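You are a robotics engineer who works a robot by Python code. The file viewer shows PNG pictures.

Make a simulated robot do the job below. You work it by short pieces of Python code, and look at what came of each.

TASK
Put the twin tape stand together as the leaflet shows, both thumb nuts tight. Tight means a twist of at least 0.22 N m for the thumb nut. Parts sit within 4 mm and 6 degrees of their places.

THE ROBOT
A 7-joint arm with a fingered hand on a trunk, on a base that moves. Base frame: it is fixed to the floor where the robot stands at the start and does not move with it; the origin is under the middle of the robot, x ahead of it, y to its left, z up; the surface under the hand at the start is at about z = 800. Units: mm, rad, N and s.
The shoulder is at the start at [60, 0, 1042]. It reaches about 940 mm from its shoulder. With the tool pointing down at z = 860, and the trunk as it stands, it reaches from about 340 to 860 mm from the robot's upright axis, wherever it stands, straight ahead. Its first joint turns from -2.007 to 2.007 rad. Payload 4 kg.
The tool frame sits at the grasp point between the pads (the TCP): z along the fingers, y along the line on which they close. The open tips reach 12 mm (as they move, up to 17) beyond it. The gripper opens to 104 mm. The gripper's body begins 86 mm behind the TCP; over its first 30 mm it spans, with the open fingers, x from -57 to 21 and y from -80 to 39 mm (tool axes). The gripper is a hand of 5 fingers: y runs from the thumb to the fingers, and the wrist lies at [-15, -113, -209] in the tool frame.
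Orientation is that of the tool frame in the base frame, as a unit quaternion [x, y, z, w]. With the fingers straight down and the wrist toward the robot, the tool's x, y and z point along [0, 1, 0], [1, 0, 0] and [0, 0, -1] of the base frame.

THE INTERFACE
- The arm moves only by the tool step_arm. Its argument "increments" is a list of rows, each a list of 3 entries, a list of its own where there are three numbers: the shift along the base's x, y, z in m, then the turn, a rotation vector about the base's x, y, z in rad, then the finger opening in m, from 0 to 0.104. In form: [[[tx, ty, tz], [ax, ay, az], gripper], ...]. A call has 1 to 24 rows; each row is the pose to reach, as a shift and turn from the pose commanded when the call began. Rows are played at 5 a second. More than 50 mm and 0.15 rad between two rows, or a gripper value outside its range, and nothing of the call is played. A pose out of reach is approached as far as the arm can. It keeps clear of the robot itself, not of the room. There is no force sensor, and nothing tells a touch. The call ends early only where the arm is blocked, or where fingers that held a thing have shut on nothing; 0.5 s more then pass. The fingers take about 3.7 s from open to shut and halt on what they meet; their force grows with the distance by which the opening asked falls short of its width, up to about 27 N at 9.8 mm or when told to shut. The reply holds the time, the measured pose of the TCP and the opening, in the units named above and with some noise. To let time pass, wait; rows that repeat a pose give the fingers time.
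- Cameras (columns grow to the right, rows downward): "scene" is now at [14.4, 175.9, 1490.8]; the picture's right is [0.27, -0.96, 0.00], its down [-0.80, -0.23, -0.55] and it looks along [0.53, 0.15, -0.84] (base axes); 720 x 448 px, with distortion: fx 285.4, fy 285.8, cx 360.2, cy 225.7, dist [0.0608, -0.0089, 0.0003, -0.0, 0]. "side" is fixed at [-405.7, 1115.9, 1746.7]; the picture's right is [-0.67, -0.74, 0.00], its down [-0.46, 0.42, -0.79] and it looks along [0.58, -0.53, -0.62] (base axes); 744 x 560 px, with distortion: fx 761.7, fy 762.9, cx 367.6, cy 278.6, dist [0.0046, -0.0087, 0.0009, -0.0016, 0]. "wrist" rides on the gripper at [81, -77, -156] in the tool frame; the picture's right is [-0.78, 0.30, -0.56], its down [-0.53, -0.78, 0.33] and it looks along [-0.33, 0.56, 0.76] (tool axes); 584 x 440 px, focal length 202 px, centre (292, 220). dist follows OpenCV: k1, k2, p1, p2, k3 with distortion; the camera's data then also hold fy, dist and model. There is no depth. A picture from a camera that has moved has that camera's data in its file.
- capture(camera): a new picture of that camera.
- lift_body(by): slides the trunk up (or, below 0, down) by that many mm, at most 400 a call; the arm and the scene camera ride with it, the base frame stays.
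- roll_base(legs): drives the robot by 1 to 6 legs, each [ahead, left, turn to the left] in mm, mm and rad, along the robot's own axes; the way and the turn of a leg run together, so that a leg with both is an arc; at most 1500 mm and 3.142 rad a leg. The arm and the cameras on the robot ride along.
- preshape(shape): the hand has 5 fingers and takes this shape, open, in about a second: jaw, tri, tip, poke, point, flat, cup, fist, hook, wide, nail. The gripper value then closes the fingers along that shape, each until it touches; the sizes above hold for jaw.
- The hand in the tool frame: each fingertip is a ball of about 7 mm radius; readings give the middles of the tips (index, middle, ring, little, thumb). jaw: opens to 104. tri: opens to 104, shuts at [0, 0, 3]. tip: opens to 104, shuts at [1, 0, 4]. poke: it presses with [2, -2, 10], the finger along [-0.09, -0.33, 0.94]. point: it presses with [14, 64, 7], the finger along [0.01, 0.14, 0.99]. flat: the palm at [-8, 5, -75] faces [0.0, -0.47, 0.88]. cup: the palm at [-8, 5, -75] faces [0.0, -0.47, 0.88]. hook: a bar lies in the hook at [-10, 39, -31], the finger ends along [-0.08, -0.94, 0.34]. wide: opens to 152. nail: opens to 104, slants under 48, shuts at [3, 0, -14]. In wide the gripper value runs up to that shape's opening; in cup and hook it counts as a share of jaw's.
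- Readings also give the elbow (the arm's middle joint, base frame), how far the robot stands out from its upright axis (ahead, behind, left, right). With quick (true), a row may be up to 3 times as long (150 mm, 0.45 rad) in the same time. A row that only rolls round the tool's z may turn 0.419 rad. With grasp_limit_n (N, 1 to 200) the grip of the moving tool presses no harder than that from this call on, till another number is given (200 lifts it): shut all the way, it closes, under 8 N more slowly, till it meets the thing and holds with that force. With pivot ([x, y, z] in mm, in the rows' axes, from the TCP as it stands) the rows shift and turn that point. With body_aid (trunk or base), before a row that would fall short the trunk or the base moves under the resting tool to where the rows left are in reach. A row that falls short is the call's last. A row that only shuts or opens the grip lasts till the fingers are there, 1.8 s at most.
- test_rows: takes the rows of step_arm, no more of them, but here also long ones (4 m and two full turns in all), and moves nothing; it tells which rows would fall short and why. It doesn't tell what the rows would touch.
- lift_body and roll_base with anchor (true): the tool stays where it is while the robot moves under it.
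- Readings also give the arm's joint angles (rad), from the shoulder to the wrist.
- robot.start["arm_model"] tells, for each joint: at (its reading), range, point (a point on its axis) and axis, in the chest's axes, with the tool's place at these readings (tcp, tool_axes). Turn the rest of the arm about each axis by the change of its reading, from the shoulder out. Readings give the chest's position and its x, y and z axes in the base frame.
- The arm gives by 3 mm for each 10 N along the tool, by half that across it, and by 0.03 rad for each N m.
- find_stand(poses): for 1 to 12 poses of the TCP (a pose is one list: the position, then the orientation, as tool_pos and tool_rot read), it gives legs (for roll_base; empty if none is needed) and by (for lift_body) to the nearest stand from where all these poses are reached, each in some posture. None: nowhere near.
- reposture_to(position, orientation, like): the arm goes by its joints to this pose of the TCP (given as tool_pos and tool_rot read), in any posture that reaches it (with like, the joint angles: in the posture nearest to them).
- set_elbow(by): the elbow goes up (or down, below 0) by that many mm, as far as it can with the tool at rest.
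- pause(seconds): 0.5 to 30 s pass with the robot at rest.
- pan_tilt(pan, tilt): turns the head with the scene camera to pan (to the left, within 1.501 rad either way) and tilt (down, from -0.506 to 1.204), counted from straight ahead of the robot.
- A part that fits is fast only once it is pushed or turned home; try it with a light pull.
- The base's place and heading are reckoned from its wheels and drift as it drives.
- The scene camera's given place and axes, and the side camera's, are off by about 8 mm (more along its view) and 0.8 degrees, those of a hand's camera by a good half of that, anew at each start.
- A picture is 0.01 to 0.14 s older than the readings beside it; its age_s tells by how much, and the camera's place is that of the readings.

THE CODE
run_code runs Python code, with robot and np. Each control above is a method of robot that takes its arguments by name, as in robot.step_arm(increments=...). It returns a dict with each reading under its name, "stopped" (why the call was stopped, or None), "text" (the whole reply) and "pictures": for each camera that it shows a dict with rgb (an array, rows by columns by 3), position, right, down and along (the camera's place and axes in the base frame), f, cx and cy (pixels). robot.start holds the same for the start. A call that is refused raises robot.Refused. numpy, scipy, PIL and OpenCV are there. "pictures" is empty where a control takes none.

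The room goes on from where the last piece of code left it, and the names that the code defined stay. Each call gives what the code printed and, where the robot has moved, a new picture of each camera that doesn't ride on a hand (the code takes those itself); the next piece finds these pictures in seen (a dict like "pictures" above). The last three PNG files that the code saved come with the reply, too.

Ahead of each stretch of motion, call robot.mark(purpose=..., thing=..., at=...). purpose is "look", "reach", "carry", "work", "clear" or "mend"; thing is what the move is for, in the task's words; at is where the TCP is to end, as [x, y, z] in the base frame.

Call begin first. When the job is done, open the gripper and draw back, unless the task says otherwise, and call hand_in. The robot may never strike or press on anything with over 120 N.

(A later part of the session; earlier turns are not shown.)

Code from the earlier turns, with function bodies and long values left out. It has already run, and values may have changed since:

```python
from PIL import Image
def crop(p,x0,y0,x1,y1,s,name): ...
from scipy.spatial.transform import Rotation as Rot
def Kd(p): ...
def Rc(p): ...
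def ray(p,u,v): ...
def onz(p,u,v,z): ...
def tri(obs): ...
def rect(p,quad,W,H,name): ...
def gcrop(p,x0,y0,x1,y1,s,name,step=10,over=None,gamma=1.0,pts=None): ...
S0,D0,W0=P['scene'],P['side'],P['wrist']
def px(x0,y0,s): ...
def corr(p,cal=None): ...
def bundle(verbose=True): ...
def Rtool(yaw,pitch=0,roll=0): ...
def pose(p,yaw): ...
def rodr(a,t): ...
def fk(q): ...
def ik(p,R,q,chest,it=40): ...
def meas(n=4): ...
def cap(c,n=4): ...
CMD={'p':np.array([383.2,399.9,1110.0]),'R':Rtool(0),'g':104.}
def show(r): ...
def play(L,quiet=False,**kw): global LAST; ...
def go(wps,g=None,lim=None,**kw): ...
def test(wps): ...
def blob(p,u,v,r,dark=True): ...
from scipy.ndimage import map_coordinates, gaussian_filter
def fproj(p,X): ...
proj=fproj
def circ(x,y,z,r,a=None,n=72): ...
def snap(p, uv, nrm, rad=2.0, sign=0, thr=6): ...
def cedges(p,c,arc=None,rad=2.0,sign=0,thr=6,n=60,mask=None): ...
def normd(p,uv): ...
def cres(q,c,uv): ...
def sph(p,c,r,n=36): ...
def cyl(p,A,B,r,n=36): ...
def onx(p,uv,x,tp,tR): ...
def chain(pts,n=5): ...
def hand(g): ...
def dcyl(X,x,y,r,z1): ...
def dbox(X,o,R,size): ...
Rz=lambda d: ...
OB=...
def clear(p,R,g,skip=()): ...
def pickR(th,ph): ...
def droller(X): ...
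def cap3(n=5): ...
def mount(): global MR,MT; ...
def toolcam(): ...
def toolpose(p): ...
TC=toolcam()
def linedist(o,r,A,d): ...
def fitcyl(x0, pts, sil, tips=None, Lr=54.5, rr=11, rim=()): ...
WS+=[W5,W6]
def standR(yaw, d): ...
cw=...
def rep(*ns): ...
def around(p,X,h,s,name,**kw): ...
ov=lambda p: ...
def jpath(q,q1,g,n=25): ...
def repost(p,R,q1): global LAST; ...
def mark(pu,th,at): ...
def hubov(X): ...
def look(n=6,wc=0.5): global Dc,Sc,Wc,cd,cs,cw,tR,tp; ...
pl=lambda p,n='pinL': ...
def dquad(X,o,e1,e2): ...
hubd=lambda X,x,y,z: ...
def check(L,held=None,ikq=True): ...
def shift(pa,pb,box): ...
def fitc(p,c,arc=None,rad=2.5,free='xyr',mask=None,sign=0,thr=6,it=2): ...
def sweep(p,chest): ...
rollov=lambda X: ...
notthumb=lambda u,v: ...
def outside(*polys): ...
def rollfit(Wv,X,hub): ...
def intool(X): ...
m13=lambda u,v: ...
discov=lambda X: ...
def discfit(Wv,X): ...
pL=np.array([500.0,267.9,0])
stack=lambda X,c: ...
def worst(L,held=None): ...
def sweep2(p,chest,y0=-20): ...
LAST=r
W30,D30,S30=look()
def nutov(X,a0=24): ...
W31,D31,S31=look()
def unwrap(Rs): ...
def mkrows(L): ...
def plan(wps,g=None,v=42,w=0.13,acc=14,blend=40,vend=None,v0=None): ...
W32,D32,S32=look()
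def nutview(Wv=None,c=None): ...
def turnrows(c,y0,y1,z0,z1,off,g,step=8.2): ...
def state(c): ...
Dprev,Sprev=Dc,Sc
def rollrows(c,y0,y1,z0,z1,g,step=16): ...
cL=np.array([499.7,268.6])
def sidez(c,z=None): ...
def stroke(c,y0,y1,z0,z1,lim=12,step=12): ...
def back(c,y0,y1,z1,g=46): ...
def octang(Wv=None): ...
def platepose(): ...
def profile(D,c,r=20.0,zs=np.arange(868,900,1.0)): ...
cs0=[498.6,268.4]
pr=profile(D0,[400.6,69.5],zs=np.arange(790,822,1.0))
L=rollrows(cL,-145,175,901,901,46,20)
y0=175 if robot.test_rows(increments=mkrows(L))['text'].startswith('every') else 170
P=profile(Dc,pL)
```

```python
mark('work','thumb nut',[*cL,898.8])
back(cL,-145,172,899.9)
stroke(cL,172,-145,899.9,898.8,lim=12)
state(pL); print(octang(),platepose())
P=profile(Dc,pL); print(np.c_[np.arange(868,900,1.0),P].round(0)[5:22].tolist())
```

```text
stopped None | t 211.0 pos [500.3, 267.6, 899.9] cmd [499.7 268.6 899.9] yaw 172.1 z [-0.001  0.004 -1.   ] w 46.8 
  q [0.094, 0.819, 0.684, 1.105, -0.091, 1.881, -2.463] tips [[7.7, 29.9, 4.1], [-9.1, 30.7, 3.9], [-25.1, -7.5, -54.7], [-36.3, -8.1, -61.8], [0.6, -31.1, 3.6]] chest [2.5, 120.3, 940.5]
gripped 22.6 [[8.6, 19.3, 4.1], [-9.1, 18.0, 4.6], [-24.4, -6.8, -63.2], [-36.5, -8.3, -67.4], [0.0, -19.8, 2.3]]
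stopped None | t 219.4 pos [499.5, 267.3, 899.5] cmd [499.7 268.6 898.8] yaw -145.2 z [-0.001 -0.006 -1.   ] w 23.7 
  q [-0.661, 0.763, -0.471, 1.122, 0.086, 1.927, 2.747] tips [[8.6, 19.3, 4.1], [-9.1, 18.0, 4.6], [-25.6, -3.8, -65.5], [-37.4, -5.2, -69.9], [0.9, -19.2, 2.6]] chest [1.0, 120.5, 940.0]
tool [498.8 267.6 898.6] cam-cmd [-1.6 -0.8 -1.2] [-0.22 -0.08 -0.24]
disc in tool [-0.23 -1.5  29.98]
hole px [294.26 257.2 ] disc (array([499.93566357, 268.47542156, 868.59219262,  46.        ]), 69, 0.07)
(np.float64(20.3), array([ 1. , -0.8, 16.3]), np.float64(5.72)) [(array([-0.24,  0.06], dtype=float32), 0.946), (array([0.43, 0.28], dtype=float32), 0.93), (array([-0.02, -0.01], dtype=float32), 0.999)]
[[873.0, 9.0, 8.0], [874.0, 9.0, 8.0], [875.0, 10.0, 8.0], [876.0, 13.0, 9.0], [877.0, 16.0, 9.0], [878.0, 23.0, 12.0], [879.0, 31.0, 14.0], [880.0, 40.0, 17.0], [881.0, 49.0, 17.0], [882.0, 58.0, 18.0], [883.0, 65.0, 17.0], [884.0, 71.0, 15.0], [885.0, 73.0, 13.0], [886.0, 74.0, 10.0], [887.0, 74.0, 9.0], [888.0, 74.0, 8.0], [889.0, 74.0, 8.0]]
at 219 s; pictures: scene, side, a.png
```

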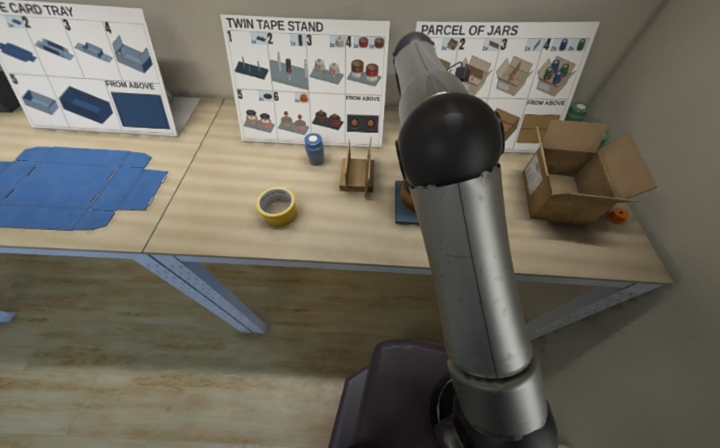

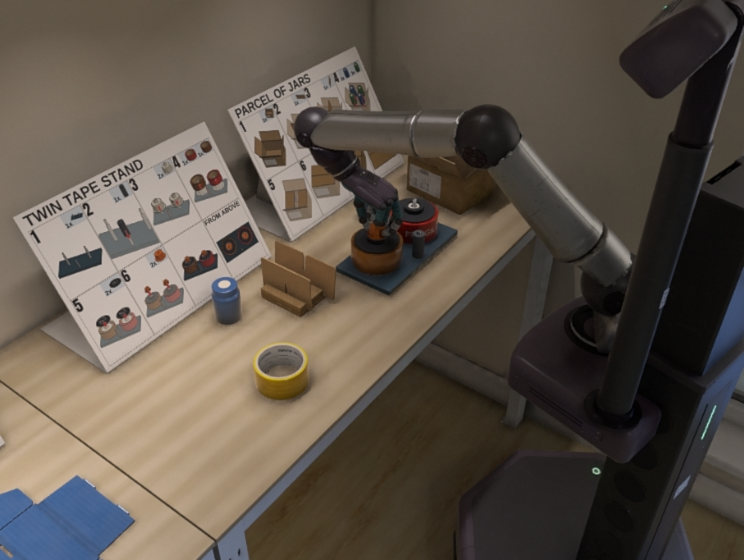

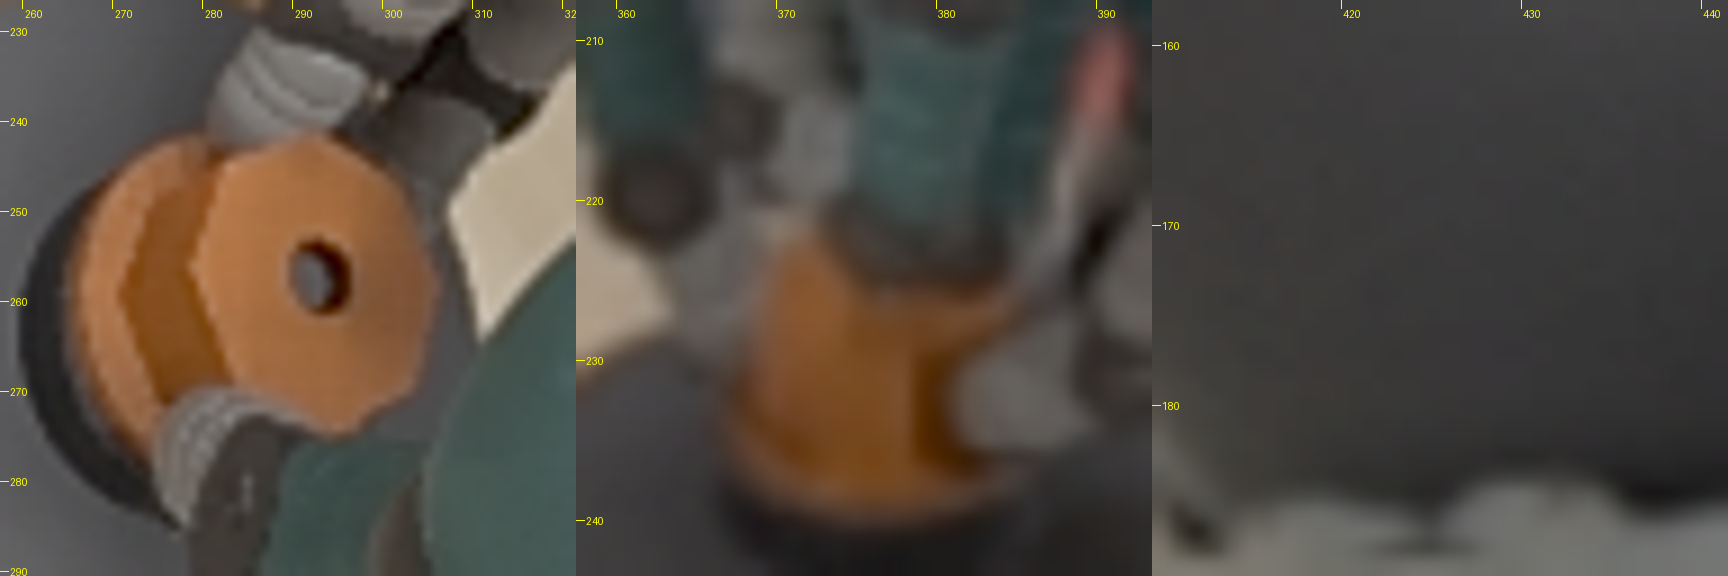

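```python
def oct2(img,zt=-2.0,dbg=False):
    q=corr(TC); F=gaussian_filter(img[...,0].astype(float)-img[...,2],0.6)
    r=ray(q,293.5,257.1); c=q['position']+r*(zt-q['position'][2])/r[2]
    A=np.radians(np.arange(0,360,2.0)); rs=np.arange(11.5,19.01,0.1); out=[]
    for a in A:
        U=proj(q,np.c_[c[0]+rs*np.cos(a),c[1]+rs*np.sin(a),np.full(len(rs),zt)])
        ia=np.degrees(np.arctan2(U[40,1]-257.1,U[40,0]-293.5))
        if not -115<ia<105: continue
        v=map_coordinates(F,[U[:,1],U[:,0]],order=1); hi=v[:8].mean(); lo=v[-12:].min(); k=np.where(v<(hi+lo)/2)[0]
        if len(k)==0 or k[0]==0: continue
        k=k[0]; t=(v[k-1]-(hi+lo)/2)/(v[k-1]-v[k]); out.append((a,rs[k-1]+.1*t))
    a,rr=np.array(out).T
    M=np.c_[np.ones(len(a)),np.cos(a),np.sin(a),np.cos(2*a),np.sin(2*a),np.cos(8*a),np.sin(8*a)]
    x=np.linalg.lstsq(M,rr,rcond=None)[0]
    return round(float(np.degrees(np.arctan2(x[6],x[5]))/8%45),1),round(float(np.hypot(x[5],x[6])),2),round(float((M@x-rr).std()),2)
print(oct2(Wc['img']))
for i in range(4):
    r=robot.capture(camera='wrist'); print(oct2(r['pictures']['wrist']['rgb']))
```

```text
(20.8, 0.36, 0.14)
(20.7, 0.36, 0.13)
(20.7, 0.36, 0.14)
(20.8, 0.38, 0.13)
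(20.9, 0.35, 0.14)
at 219 s; pictures: none, as the robot has not moved
```

```python
def wang():
    return oct2(np.mean([robot.capture(camera='wrist')['pictures']['wrist']['rgb'].astype(float) for i in range(2)],0))
def watch(c,y0,y1,z0,seg=32,lim=12,tol=5,rate=1.1/315):
    a0=wang(); print('start',a0); y=y0; z=z0
    while y>y1+.5:
        yn=max(y1,y-seg); zn=z-(y-yn)*rate; n=max(1,int(np.ceil((y-yn)/16.5)))
        r=play([(np.array([*c,z+(zn-z)*s]),Rtool(y+(yn-y)*s),0) for s in np.arange(1,n+1)/n],quiet=True,grasp_limit_n=lim)
        y,z=yn,zn; a=wang(); d=(a[0]-a0[0]+35)%45-35
        lag=np.degrees((Rot.from_quat(r['tool_rot'])*CMD['R'].inv()).as_rotvec())[2]
        print('yaw',y,'ang',a,'d',round(d,1),'w',r['width'],'lag',round(lag,2),[r['fingertips'][i] for i in (0,1,4)])
        a0=a
        if abs(d)>tol: break
    return y,z
mark('work','thumb nut',[*cL,897.8])
back(cL,-145,171.5,898.8)
play([(CMD['p'],CMD['R'],0)],quiet=True,grasp_limit_n=12); print(LAST['width'])
yy,zz=watch(cL,171.5,-145,898.8)
state(pL); print(platepose())
P=profile(Dc,pL); print(np.c_[np.arange(868,900,1.0),P].round(0)[5:22].tolist())
```

```text
stopped None | t 225.4 pos [500.1, 268.2, 900.5] cmd [499.7 268.6 898.8] yaw 171.4 z [-0.002  0.006 -1.   ] w 46.7 
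  q [0.113, 0.827, 0.719, 1.11, -0.103, 1.874, -2.438] tips [[9.3, 30.0, 3.5], [-8.3, 31.5, 3.9], [-24.7, -7.7, -54.8], [-37.1, -9.0, -61.4], [-0.5, -31.8, 2.7]] chest [3.1, 119.8, 941.8]
22.7
start (19.7, 0.33, 0.3)
yaw 139.5 ang (20.6, 0.29, 0.13) d 0.9 w 22.2 lag -0.32 [[8.7, 18.7, 4.1], [-9.3, 17.8, 4.9], [-1.4, -20.0, 2.2]]
yaw 107.5 ang (20.1, 0.28, 0.16) d -0.5 w 23.3 lag -0.01 [[8.7, 18.7, 4.1], [-8.6, 16.3, 3.8], [0.1, -20.9, 3.3]]
yaw 75.5 ang (20.3, 0.31, 0.15) d 0.2 w 23.6 lag 0.14 [[8.7, 18.7, 4.1], [-8.6, 16.3, 3.8], [-0.5, -20.6, 2.2]]
yaw 43.5 ang (13.8, 0.36, 0.15) d -6.5 w 23.4 lag 0.34 [[8.7, 18.7, 4.1], [-8.6, 16.3, 3.8], [-3.2, -20.6, 2.2]]
tool [499.5 267.  898.7] cam-cmd [-1.2 -1.6  0.2] [0.13 0.19 0.14]
disc in tool [ 0.78  0.27 29.6 ]
hole px [294.5  257.72] disc (array([499.01656552, 267.77322022, 869.03178663,  46.        ]), 62, 0.16)
[(array([0.01, 0.09], dtype=float32), 0.99), (array([0.48, 0.18], dtype=float32), 0.931), (array([-0.02,  0.03], dtype=float32), 0.999)]
[[873.0, 10.0, 9.0], [874.0, 10.0, 9.0], [875.0, 11.0, 10.0], [876.0, 14.0, 10.0], [877.0, 18.0, 12.0], [878.0, 26.0, 15.0], [879.0, 36.0, 19.0], [880.0, 46.0, 21.0], [881.0, 55.0, 21.0], [882.0, 64.0, 21.0], [883.0, 72.0, 20.0], [884.0, 79.0, 20.0], [885.0, 84.0, 19.0], [886.0, 87.0, 18.0], [887.0, 87.0, 15.0], [888.0, 84.0, 12.0], [889.0, 82.0, 9.0]]
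at 231 s; pictures: scene, side, a.png
```

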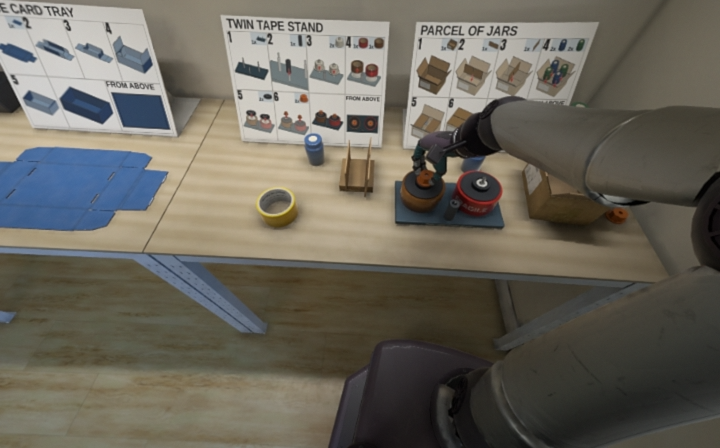

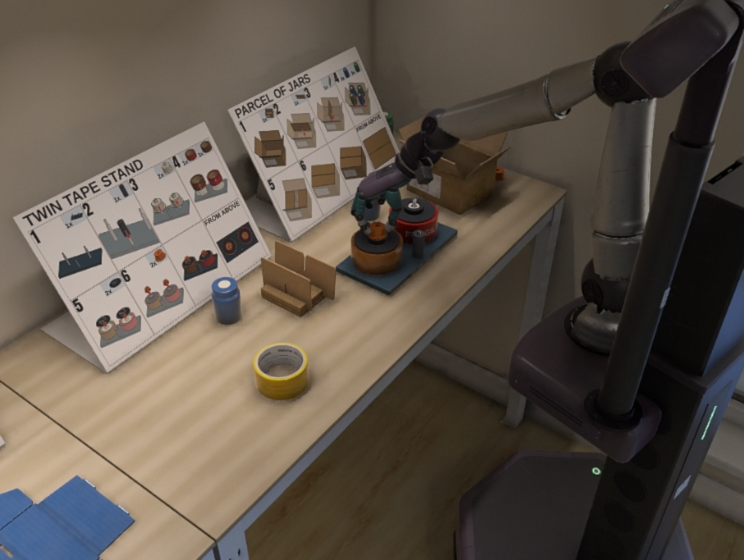

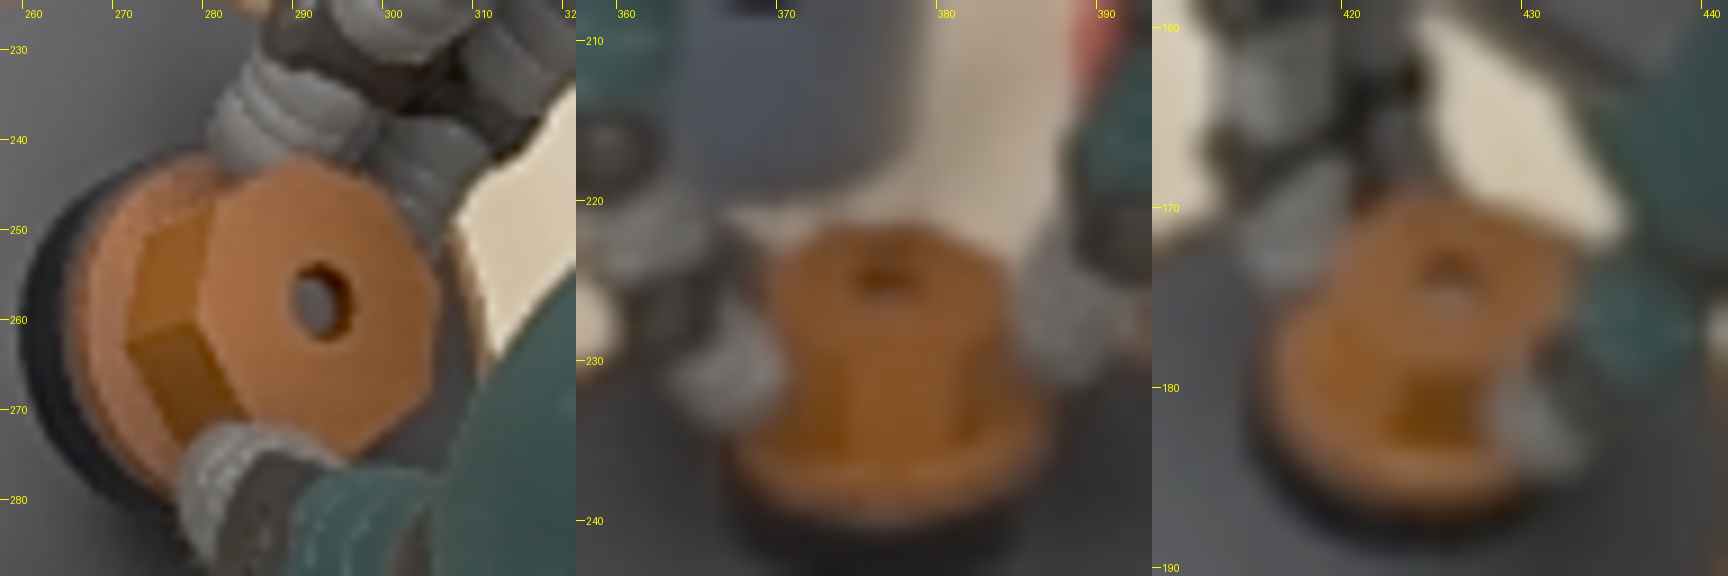

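```python
Dref=Dc; Sref=Sc
def tight(c,y0,n,z,seg=10,lim=200):
    a0=wang(); y=y0
    for i in range(n):
        y-=seg
        r=play([(np.array([*c,z]),Rtool(y),0)],quiet=True,grasp_limit_n=lim)
        a=wang(); d=(a[0]-a0[0]+30)%45-30; a0=a
        lag=np.degrees((Rot.from_quat(r['tool_rot'])*CMD['R'].inv()).as_rotvec())[2]
        W_,D_,S_=cap3(2)
        sh=[shift(Dref,D_,b)[0].round(2).tolist() for b in [(378,280,400,298),(330,260,348,278),(446,222,464,242)]]
        print('yaw',y,'ang',a,'nut turned',round(seg+d,1),'w',r['width'],'lag',round(lag,2),[r['fingertips'][i] for i in (0,1,4)],np.round(sh,2).tolist())
        if seg+d<0.25*seg or np.abs(sh).max()>1.0: break
    return y
mark('work','thumb nut',[*cL,zz])
yy=tight(cL,yy,3,zz)
state(pL)
```

```text
yaw 33.5 ang (9.8, 0.33, 0.15) nut turned 5.7 w 19.0 lag 0.19 [[10.1, 16.3, 4.5], [-10.1, 16.1, 3.7], [-3.0, -18.7, 2.5]] [[-0.02, -0.04], [-0.03, 0.02], [0.01, -0.0]]
yaw 23.5 ang (8.0, 0.27, 0.15) nut turned 8.2 w 18.2 lag 0.33 [[9.5, 15.7, 4.5], [-10.1, 16.1, 3.7], [-2.9, -20.3, 2.5]] [[0.05, -0.09], [-0.04, 0.02], [0.01, -0.0]]
yaw 13.5 ang (9.0, 0.29, 0.14) nut turned 11.0 w 18.4 lag 0.31 [[7.9, 16.9, 4.4], [-10.1, 16.1, 3.7], [-3.0, -18.9, 1.9]] [[0.11, -0.11], [-0.05, 0.02], [0.01, -0.0]]
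tool [500.  266.7 898.4] cam-cmd [-0.1 -2.1 -0.4] [-0.31 -0.12  0.4 ]
disc in tool [ 1.1  -0.   29.95]
hole px [294.32 258.07] disc (array([499.77131748, 267.63956531, 868.32729491,  46.        ]), 65, 0.14)
at 234 s; pictures: scene, side, a.png
```

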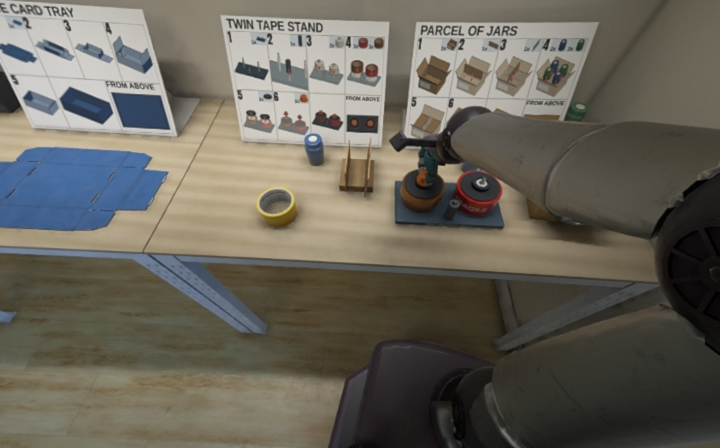

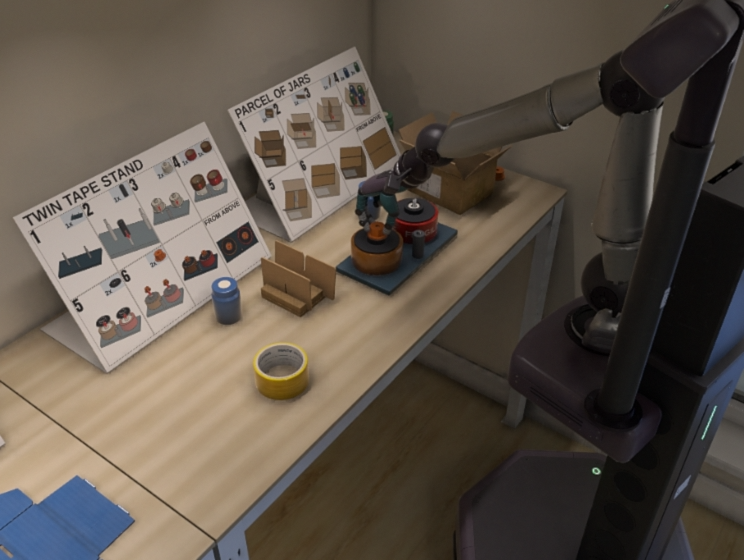

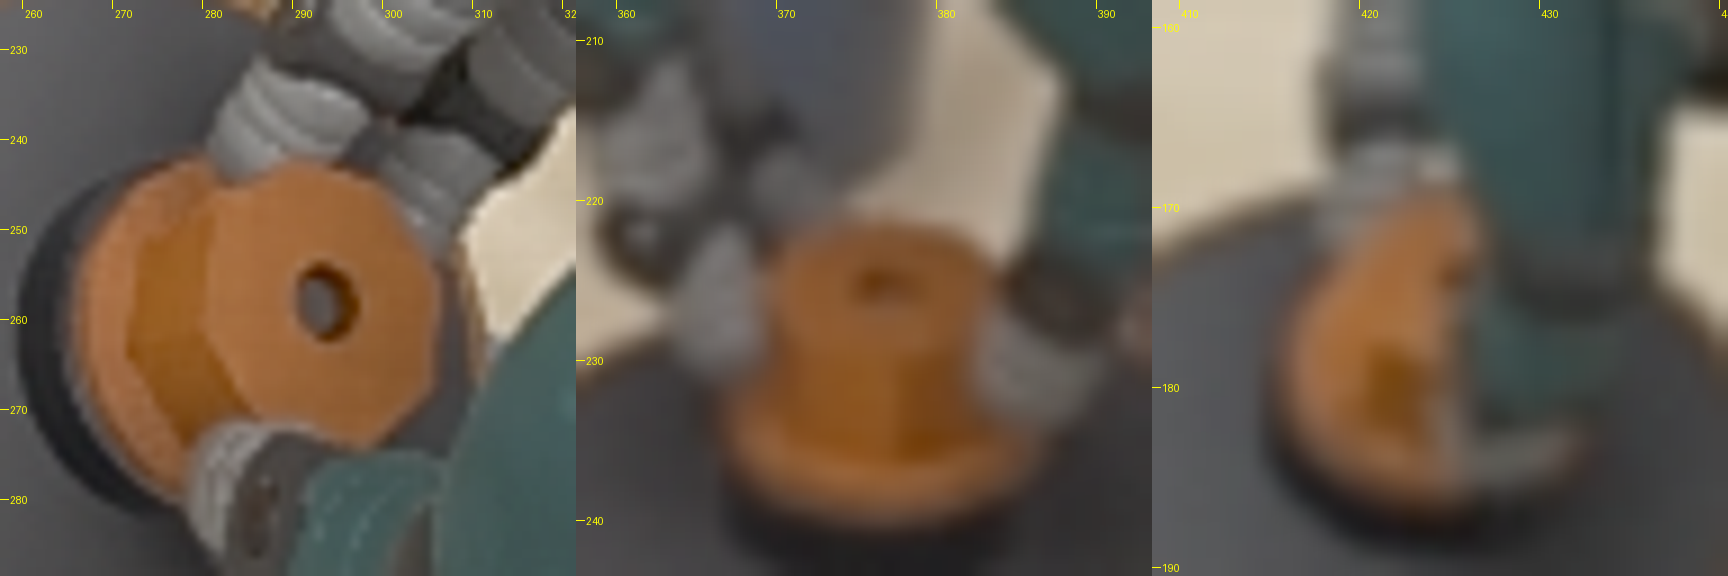

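```python
yy=tight(cL,yy,5,zz,seg=14)
state(pL)
```

```text
yaw -0.5 ang (6.0, 0.31, 0.14) nut turned 10.9 w 18.4 lag 0.82 [[7.9, 16.9, 4.4], [-10.1, 16.1, 3.7], [-4.1, -19.3, 1.7]] [[0.18, -0.18], [-0.02, 0.0], [0.02, -0.02]]
yaw -14.5 ang (1.8, 0.38, 0.17) nut turned 9.8 w 18.0 lag 0.69 [[8.3, 16.2, 4.2], [-9.9, 16.4, 4.4], [-4.5, -19.0, 2.3]] [[0.31, -0.11], [-0.03, 0.02], [0.02, -0.04]]
yaw -28.5 ang (41.5, 0.41, 0.18) nut turned 8.7 w 17.5 lag 1.02 [[8.3, 16.2, 4.2], [-9.9, 16.4, 4.4], [-7.1, -18.9, 2.5]] [[-0.18, -0.29], [-0.0, 0.04], [0.02, -0.05]]
yaw -42.5 ang (36.2, 0.44, 0.33) nut turned 8.7 w 17.0 lag 1.02 [[8.3, 14.7, 3.8], [-10.2, 17.9, 4.2], [-10.2, -17.5, 1.4]] [[-0.24, -0.29], [-0.03, -0.01], [0.0, -0.02]]
yaw -56.5 ang (31.7, 0.34, 0.45) nut turned 9.5 w 16.1 lag 1.05 [[10.4, 14.8, 2.4], [-13.0, 14.8, 4.1], [-12.2, -16.7, 1.4]] [[-0.67, -0.41], [0.01, 0.06], [0.01, -0.04]]
tool [501.2 266.8 898.5] cam-cmd [ 1.7 -2.5 -0.4] [-0.12 -0.28  1.12]
disc in tool [-0.22 -1.62 30.15]
hole px [294.84 258.48] disc (array([500.24308116, 267.90474227, 868.39475853,  46.        ]), 64, 0.07)
at 237 s; pictures: scene, side, a.png
```

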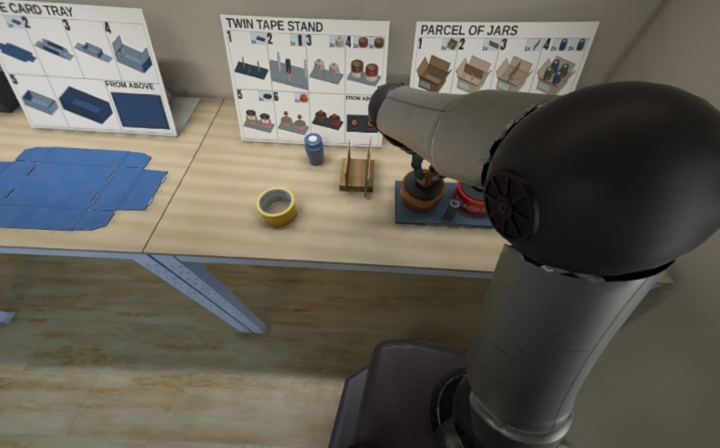

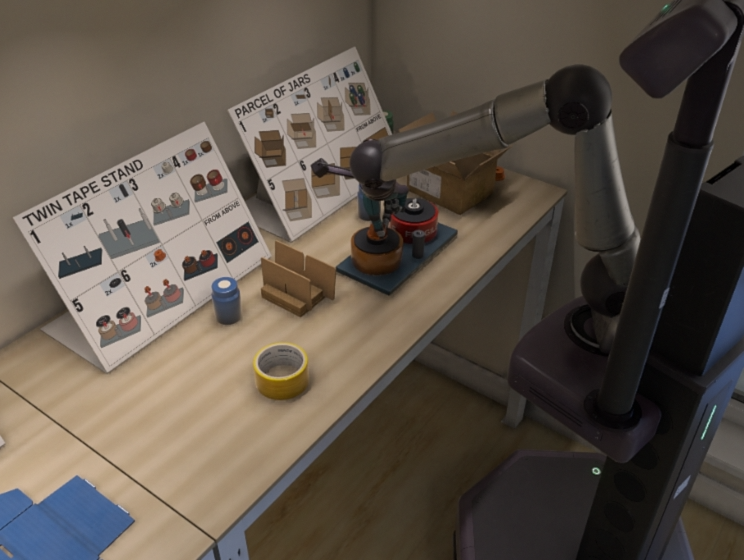

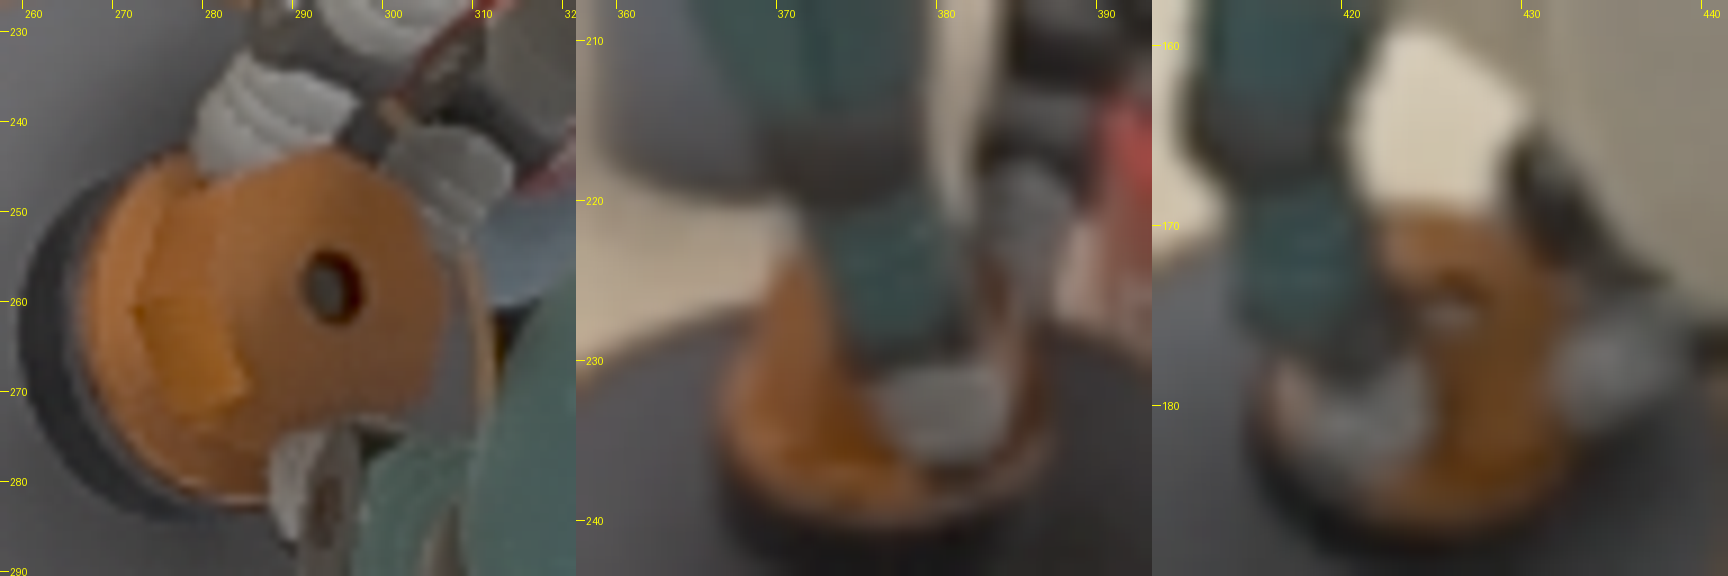

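```python
W_load=Wc; L_load=LAST; D_load=Dc
mark('clear','thumb nut',[*cL,zz])
play([(CMD['p'],CMD['R'],48)])
state(pL); W_free=Wc; L_free=LAST
print('q load',L_load['joints'] if 'joints' in L_load else list(L_load.keys()))
print('q free',L_free.get('joints'))
print('dpos',np.array(L_load['tool_pos'])-L_free['tool_pos'],'drot',np.degrees((Rot.from_quat(L_load['tool_rot'])*Rot.from_quat(L_free['tool_rot']).inv()).as_rotvec()))
ta,Ra=toolpose(WS[-2]); tb,Rb=toolpose(WS[-1]); print('cam',ta-tb,np.degrees((Ra*Rb.inv()).as_rotvec()))
print(wang(),[shift(D_load,Dc,b)[0].round(2).tolist() for b in [(378,280,400,298),(330,260,348,278),(446,222,464,242)]])
Image.fromarray(np.hstack([W_load['img'],W_free['img']]).clip(0,255).astype(np.uint8)).save('b.png')
```

```text
stopped None | t 239.1 pos [500.4, 267.2, 900.5] cmd [499.7 268.6 898.4] yaw -56.5 z [-0.002 -0.001 -1.   ] w 48.4 
  q [-0.735, 0.358, -0.204, 1.693, -0.635, 1.154, 1.813] tips [[9.4, 31.2, 4.3], [-8.8, 31.6, 4.2], [-24.7, -7.5, -56.5], [-36.4, -8.3, -61.8], [0.9, -31.6, 3.4]] chest [1.6, 120.3, 941.1]
tool [500.4 266.9 900.3] cam-cmd [ 0.6 -2.   1.8] [-0.01  0.07 -0.04]
disc in tool [ 0.75 -0.87 31.24]
hole px [293.48 257.76] disc (array([500.45100879, 268.00442709, 869.02606154,  46.        ]), 60, 0.12)
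q load ['stopped', 'text', 't', 'tool_pos', 'tool_rot', 'width', 'shape', 'fingertips', 'joint angles', 'elbow', "joints allow a turn about the tool's z of", 'trunk travel left (down, up)', 'robot x, y, heading', 'stands out', 'chest position', 'chest axes', 'head pan, tilt', 'pictures']
q free None
dpos [ 0.6  0.2 -1.5] drot [-0.11946424 -0.39481615  1.08674664]
cam [ 1.08003631 -0.48359008 -2.13029097] [-0.11075323 -0.34628805  1.15984095]
(20.1, 0.39, 0.3) [[-0.029999999329447746, -0.009999999776482582], [-0.019999999552965164, -0.0], [-0.009999999776482582, -0.009999999776482582]]
at 239 s; pictures: scene, side, a.png, b.png
```

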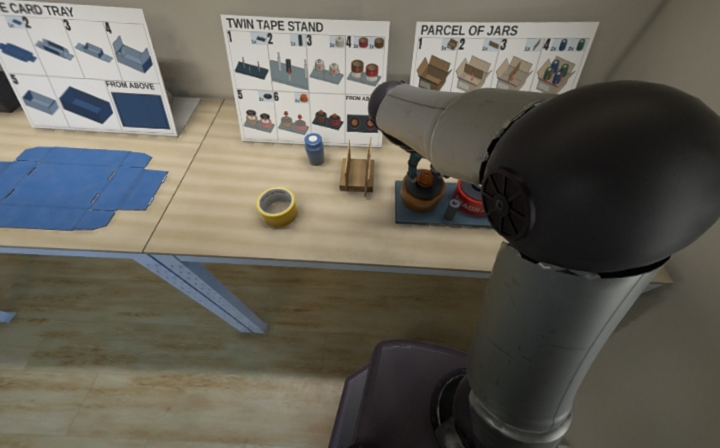

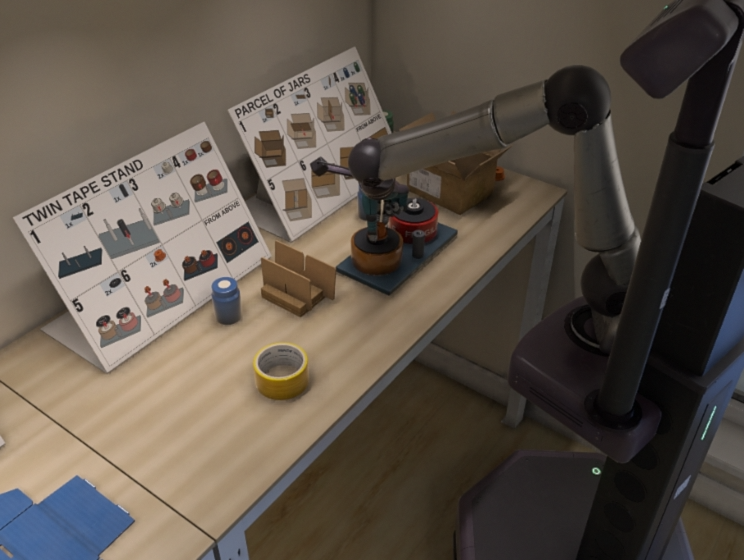

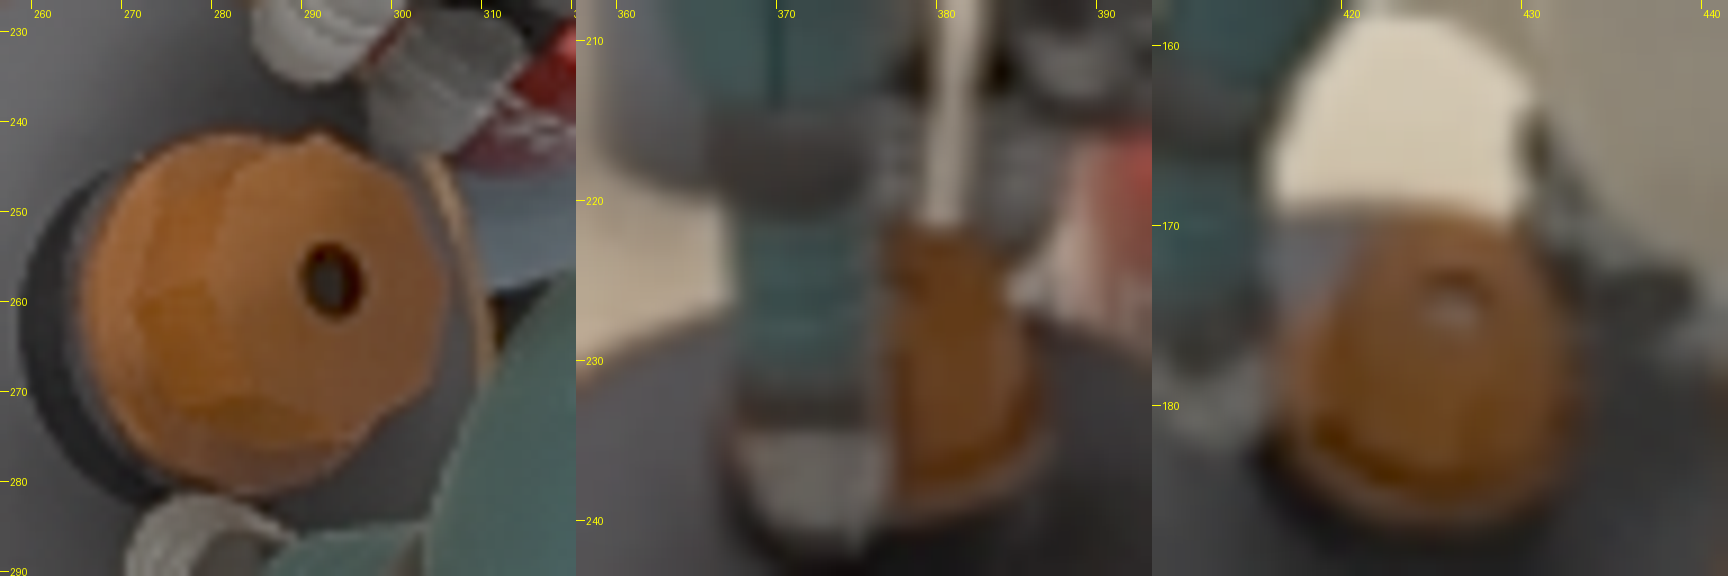

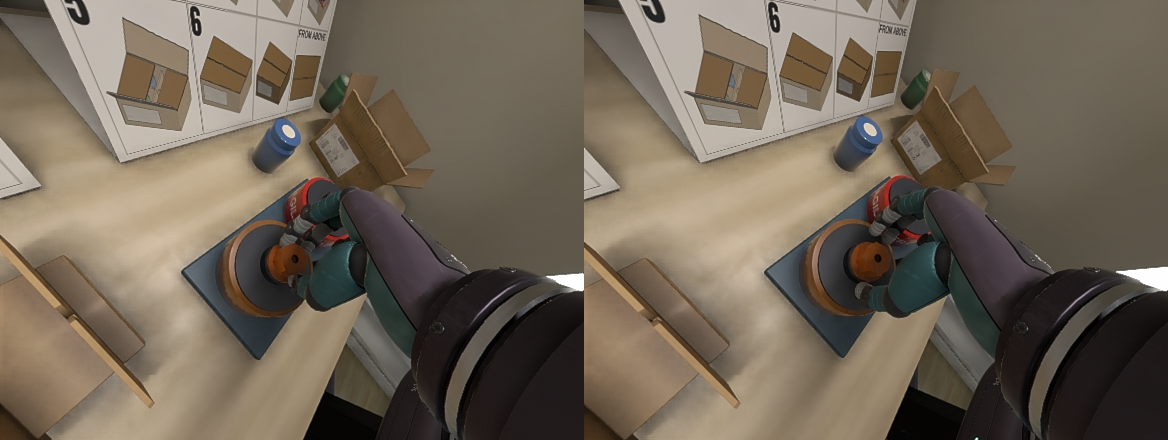

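```python
OB.pop('nutA',None)
OB['nutL']=lambda X: np.hypot(np.maximum(np.hypot(X[:,0]-500,X[:,1]-268)-17,0),np.maximum(X[:,2]-901,0))
nB=np.array([571,-191,815.])
for yaw in range(-20,50,5):
    R=Rtool(yaw); p=nB-R.apply([-1.6,-1.7,0])
    print(yaw,[clear(p+[0,0,dz],R,52,skip=('table',)) for dz in (0,40,80,130)])
around(Sref and corr(Sref),nB,40,10,'a.png',gamma=.6)
```

```text
-20 [{'flapN': 13.5, 'flapR': -8.0, 'wall': -9.7}, {'flapR': 2.0, 'wall': -9.7}, {'flapR': 2.7, 'wall': -9.7}, {'flapR': 10.3, 'wall': -9.7}]
-15 [{'flapN': 18.9, 'flapR': -3.6, 'wall': -9.5}, {'flapR': 3.8, 'wall': -9.5}, {'flapR': 5.8, 'wall': -9.5}, {'flapR': 13.0, 'wall': -9.5}]
-10 [{'flapN': 13.7, 'flapR': 0.9, 'wall': -9.0}, {'flapR': 5.7, 'wall': -9.0}, {'flapR': 9.0, 'wall': -9.0}, {'flapR': 15.9, 'wall': -9.0}]
-5 [{'flapN': 10.2, 'flapR': 5.4, 'wall': -8.2}, {'flapR': 7.7, 'wall': -8.2}, {'flapR': 11.9, 'wall': -8.2}, {'flapR': 18.9, 'wall': -8.2}]
0 [{'flapN': 8.6, 'flapR': 9.0, 'wall': -7.0}, {'flapR': 9.8, 'wall': -7.0}, {'flapR': 15.0, 'wall': -7.0}, {'flapR': 22.1, 'wall': -7.0}]
5 [{'flapN': 8.8, 'flapR': 12.6, 'wall': -5.5}, {'flapR': 12.0, 'wall': -5.5}, {'flapR': 13.6, 'wall': -5.5}, {'flapR': 18.3, 'wall': -5.5}]
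10 [{'flapN': 10.5, 'flapR': 16.3, 'wall': -4.4}, {'flapR': 10.8, 'wall': -4.4}, {'flapR': 10.3, 'wall': -4.4}, {'flapR': 14.4, 'wall': -4.4}]
15 [{'flapN': 13.0, 'flapR': 19.9, 'wall': -14.1}, {'flapR': 8.9, 'wall': -14.1}, {'flapR': 7.0, 'wall': -14.1}, {'flapR': 10.6, 'wall': -14.1}]
20 [{'flapN': 16.3, 'flapR': 22.4, 'wall': -23.6}, {'flapR': 7.0, 'wall': -23.6}, {'flapR': 3.9, 'wall': -23.6}, {'flapR': 7.0, 'wall': -23.6}]
25 [{'flapN': 21.1, 'flapR': 24.0, 'wall': -33.0}, {'flapR': 5.2, 'wall': -33.0}, {'flapR': 0.9, 'wall': -33.0}, {'flapR': 3.6, 'wall': -33.0}]
30 [{'flapR': 22.5, 'wall': -42.0}, {'flapR': 3.5, 'wall': -42.0}, {'flapR': -1.8, 'wall': -42.0}, {'flapR': 0.5, 'wall': -42.0}]
35 [{'box': 25.0, 'flapR': 21.2, 'wall': -50.7}, {'box': 25.0, 'flapR': 1.9, 'wall': -50.7}, {'flapR': -4.3, 'wall': -50.7}, {'flapR': -2.2, 'wall': -50.7}]
40 [{'box': 22.1, 'flapR': 19.9, 'wall': -58.9}, {'box': 22.1, 'flapR': 0.5, 'wall': -58.9}, {'flapR': -6.6, 'wall': -58.9}, {'flapR': -4.2, 'wall': -58.9}]
45 [{'box': 19.4, 'flapR': 18.8, 'wall': -66.7}, {'box': 19.4, 'flapR': -0.8, 'wall': -66.7}, {'box': 23.2, 'flapR': -8.6, 'wall': -66.7}, {'flapR': -6.3, 'wall': -66.7}]
at 239 s; pictures: a.png
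```

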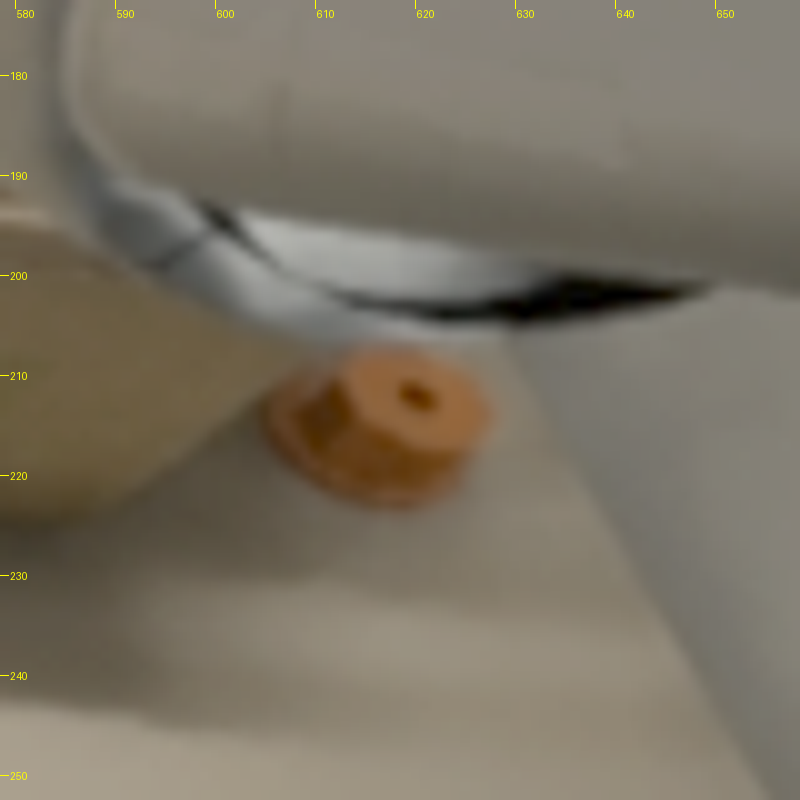

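```python
gcrop(corr(S0),420,0,720,448,3,'a.png',step=20,gamma=.55)
gcrop(corr(S30),420,0,720,448,3,'b.png',step=20,gamma=.55)
gcrop(corr(D0),330,0,744,560,2.4,'c.png',step=20,gamma=.5)
```

```text
at 239 s; pictures: a.png, b.png, c.png
```

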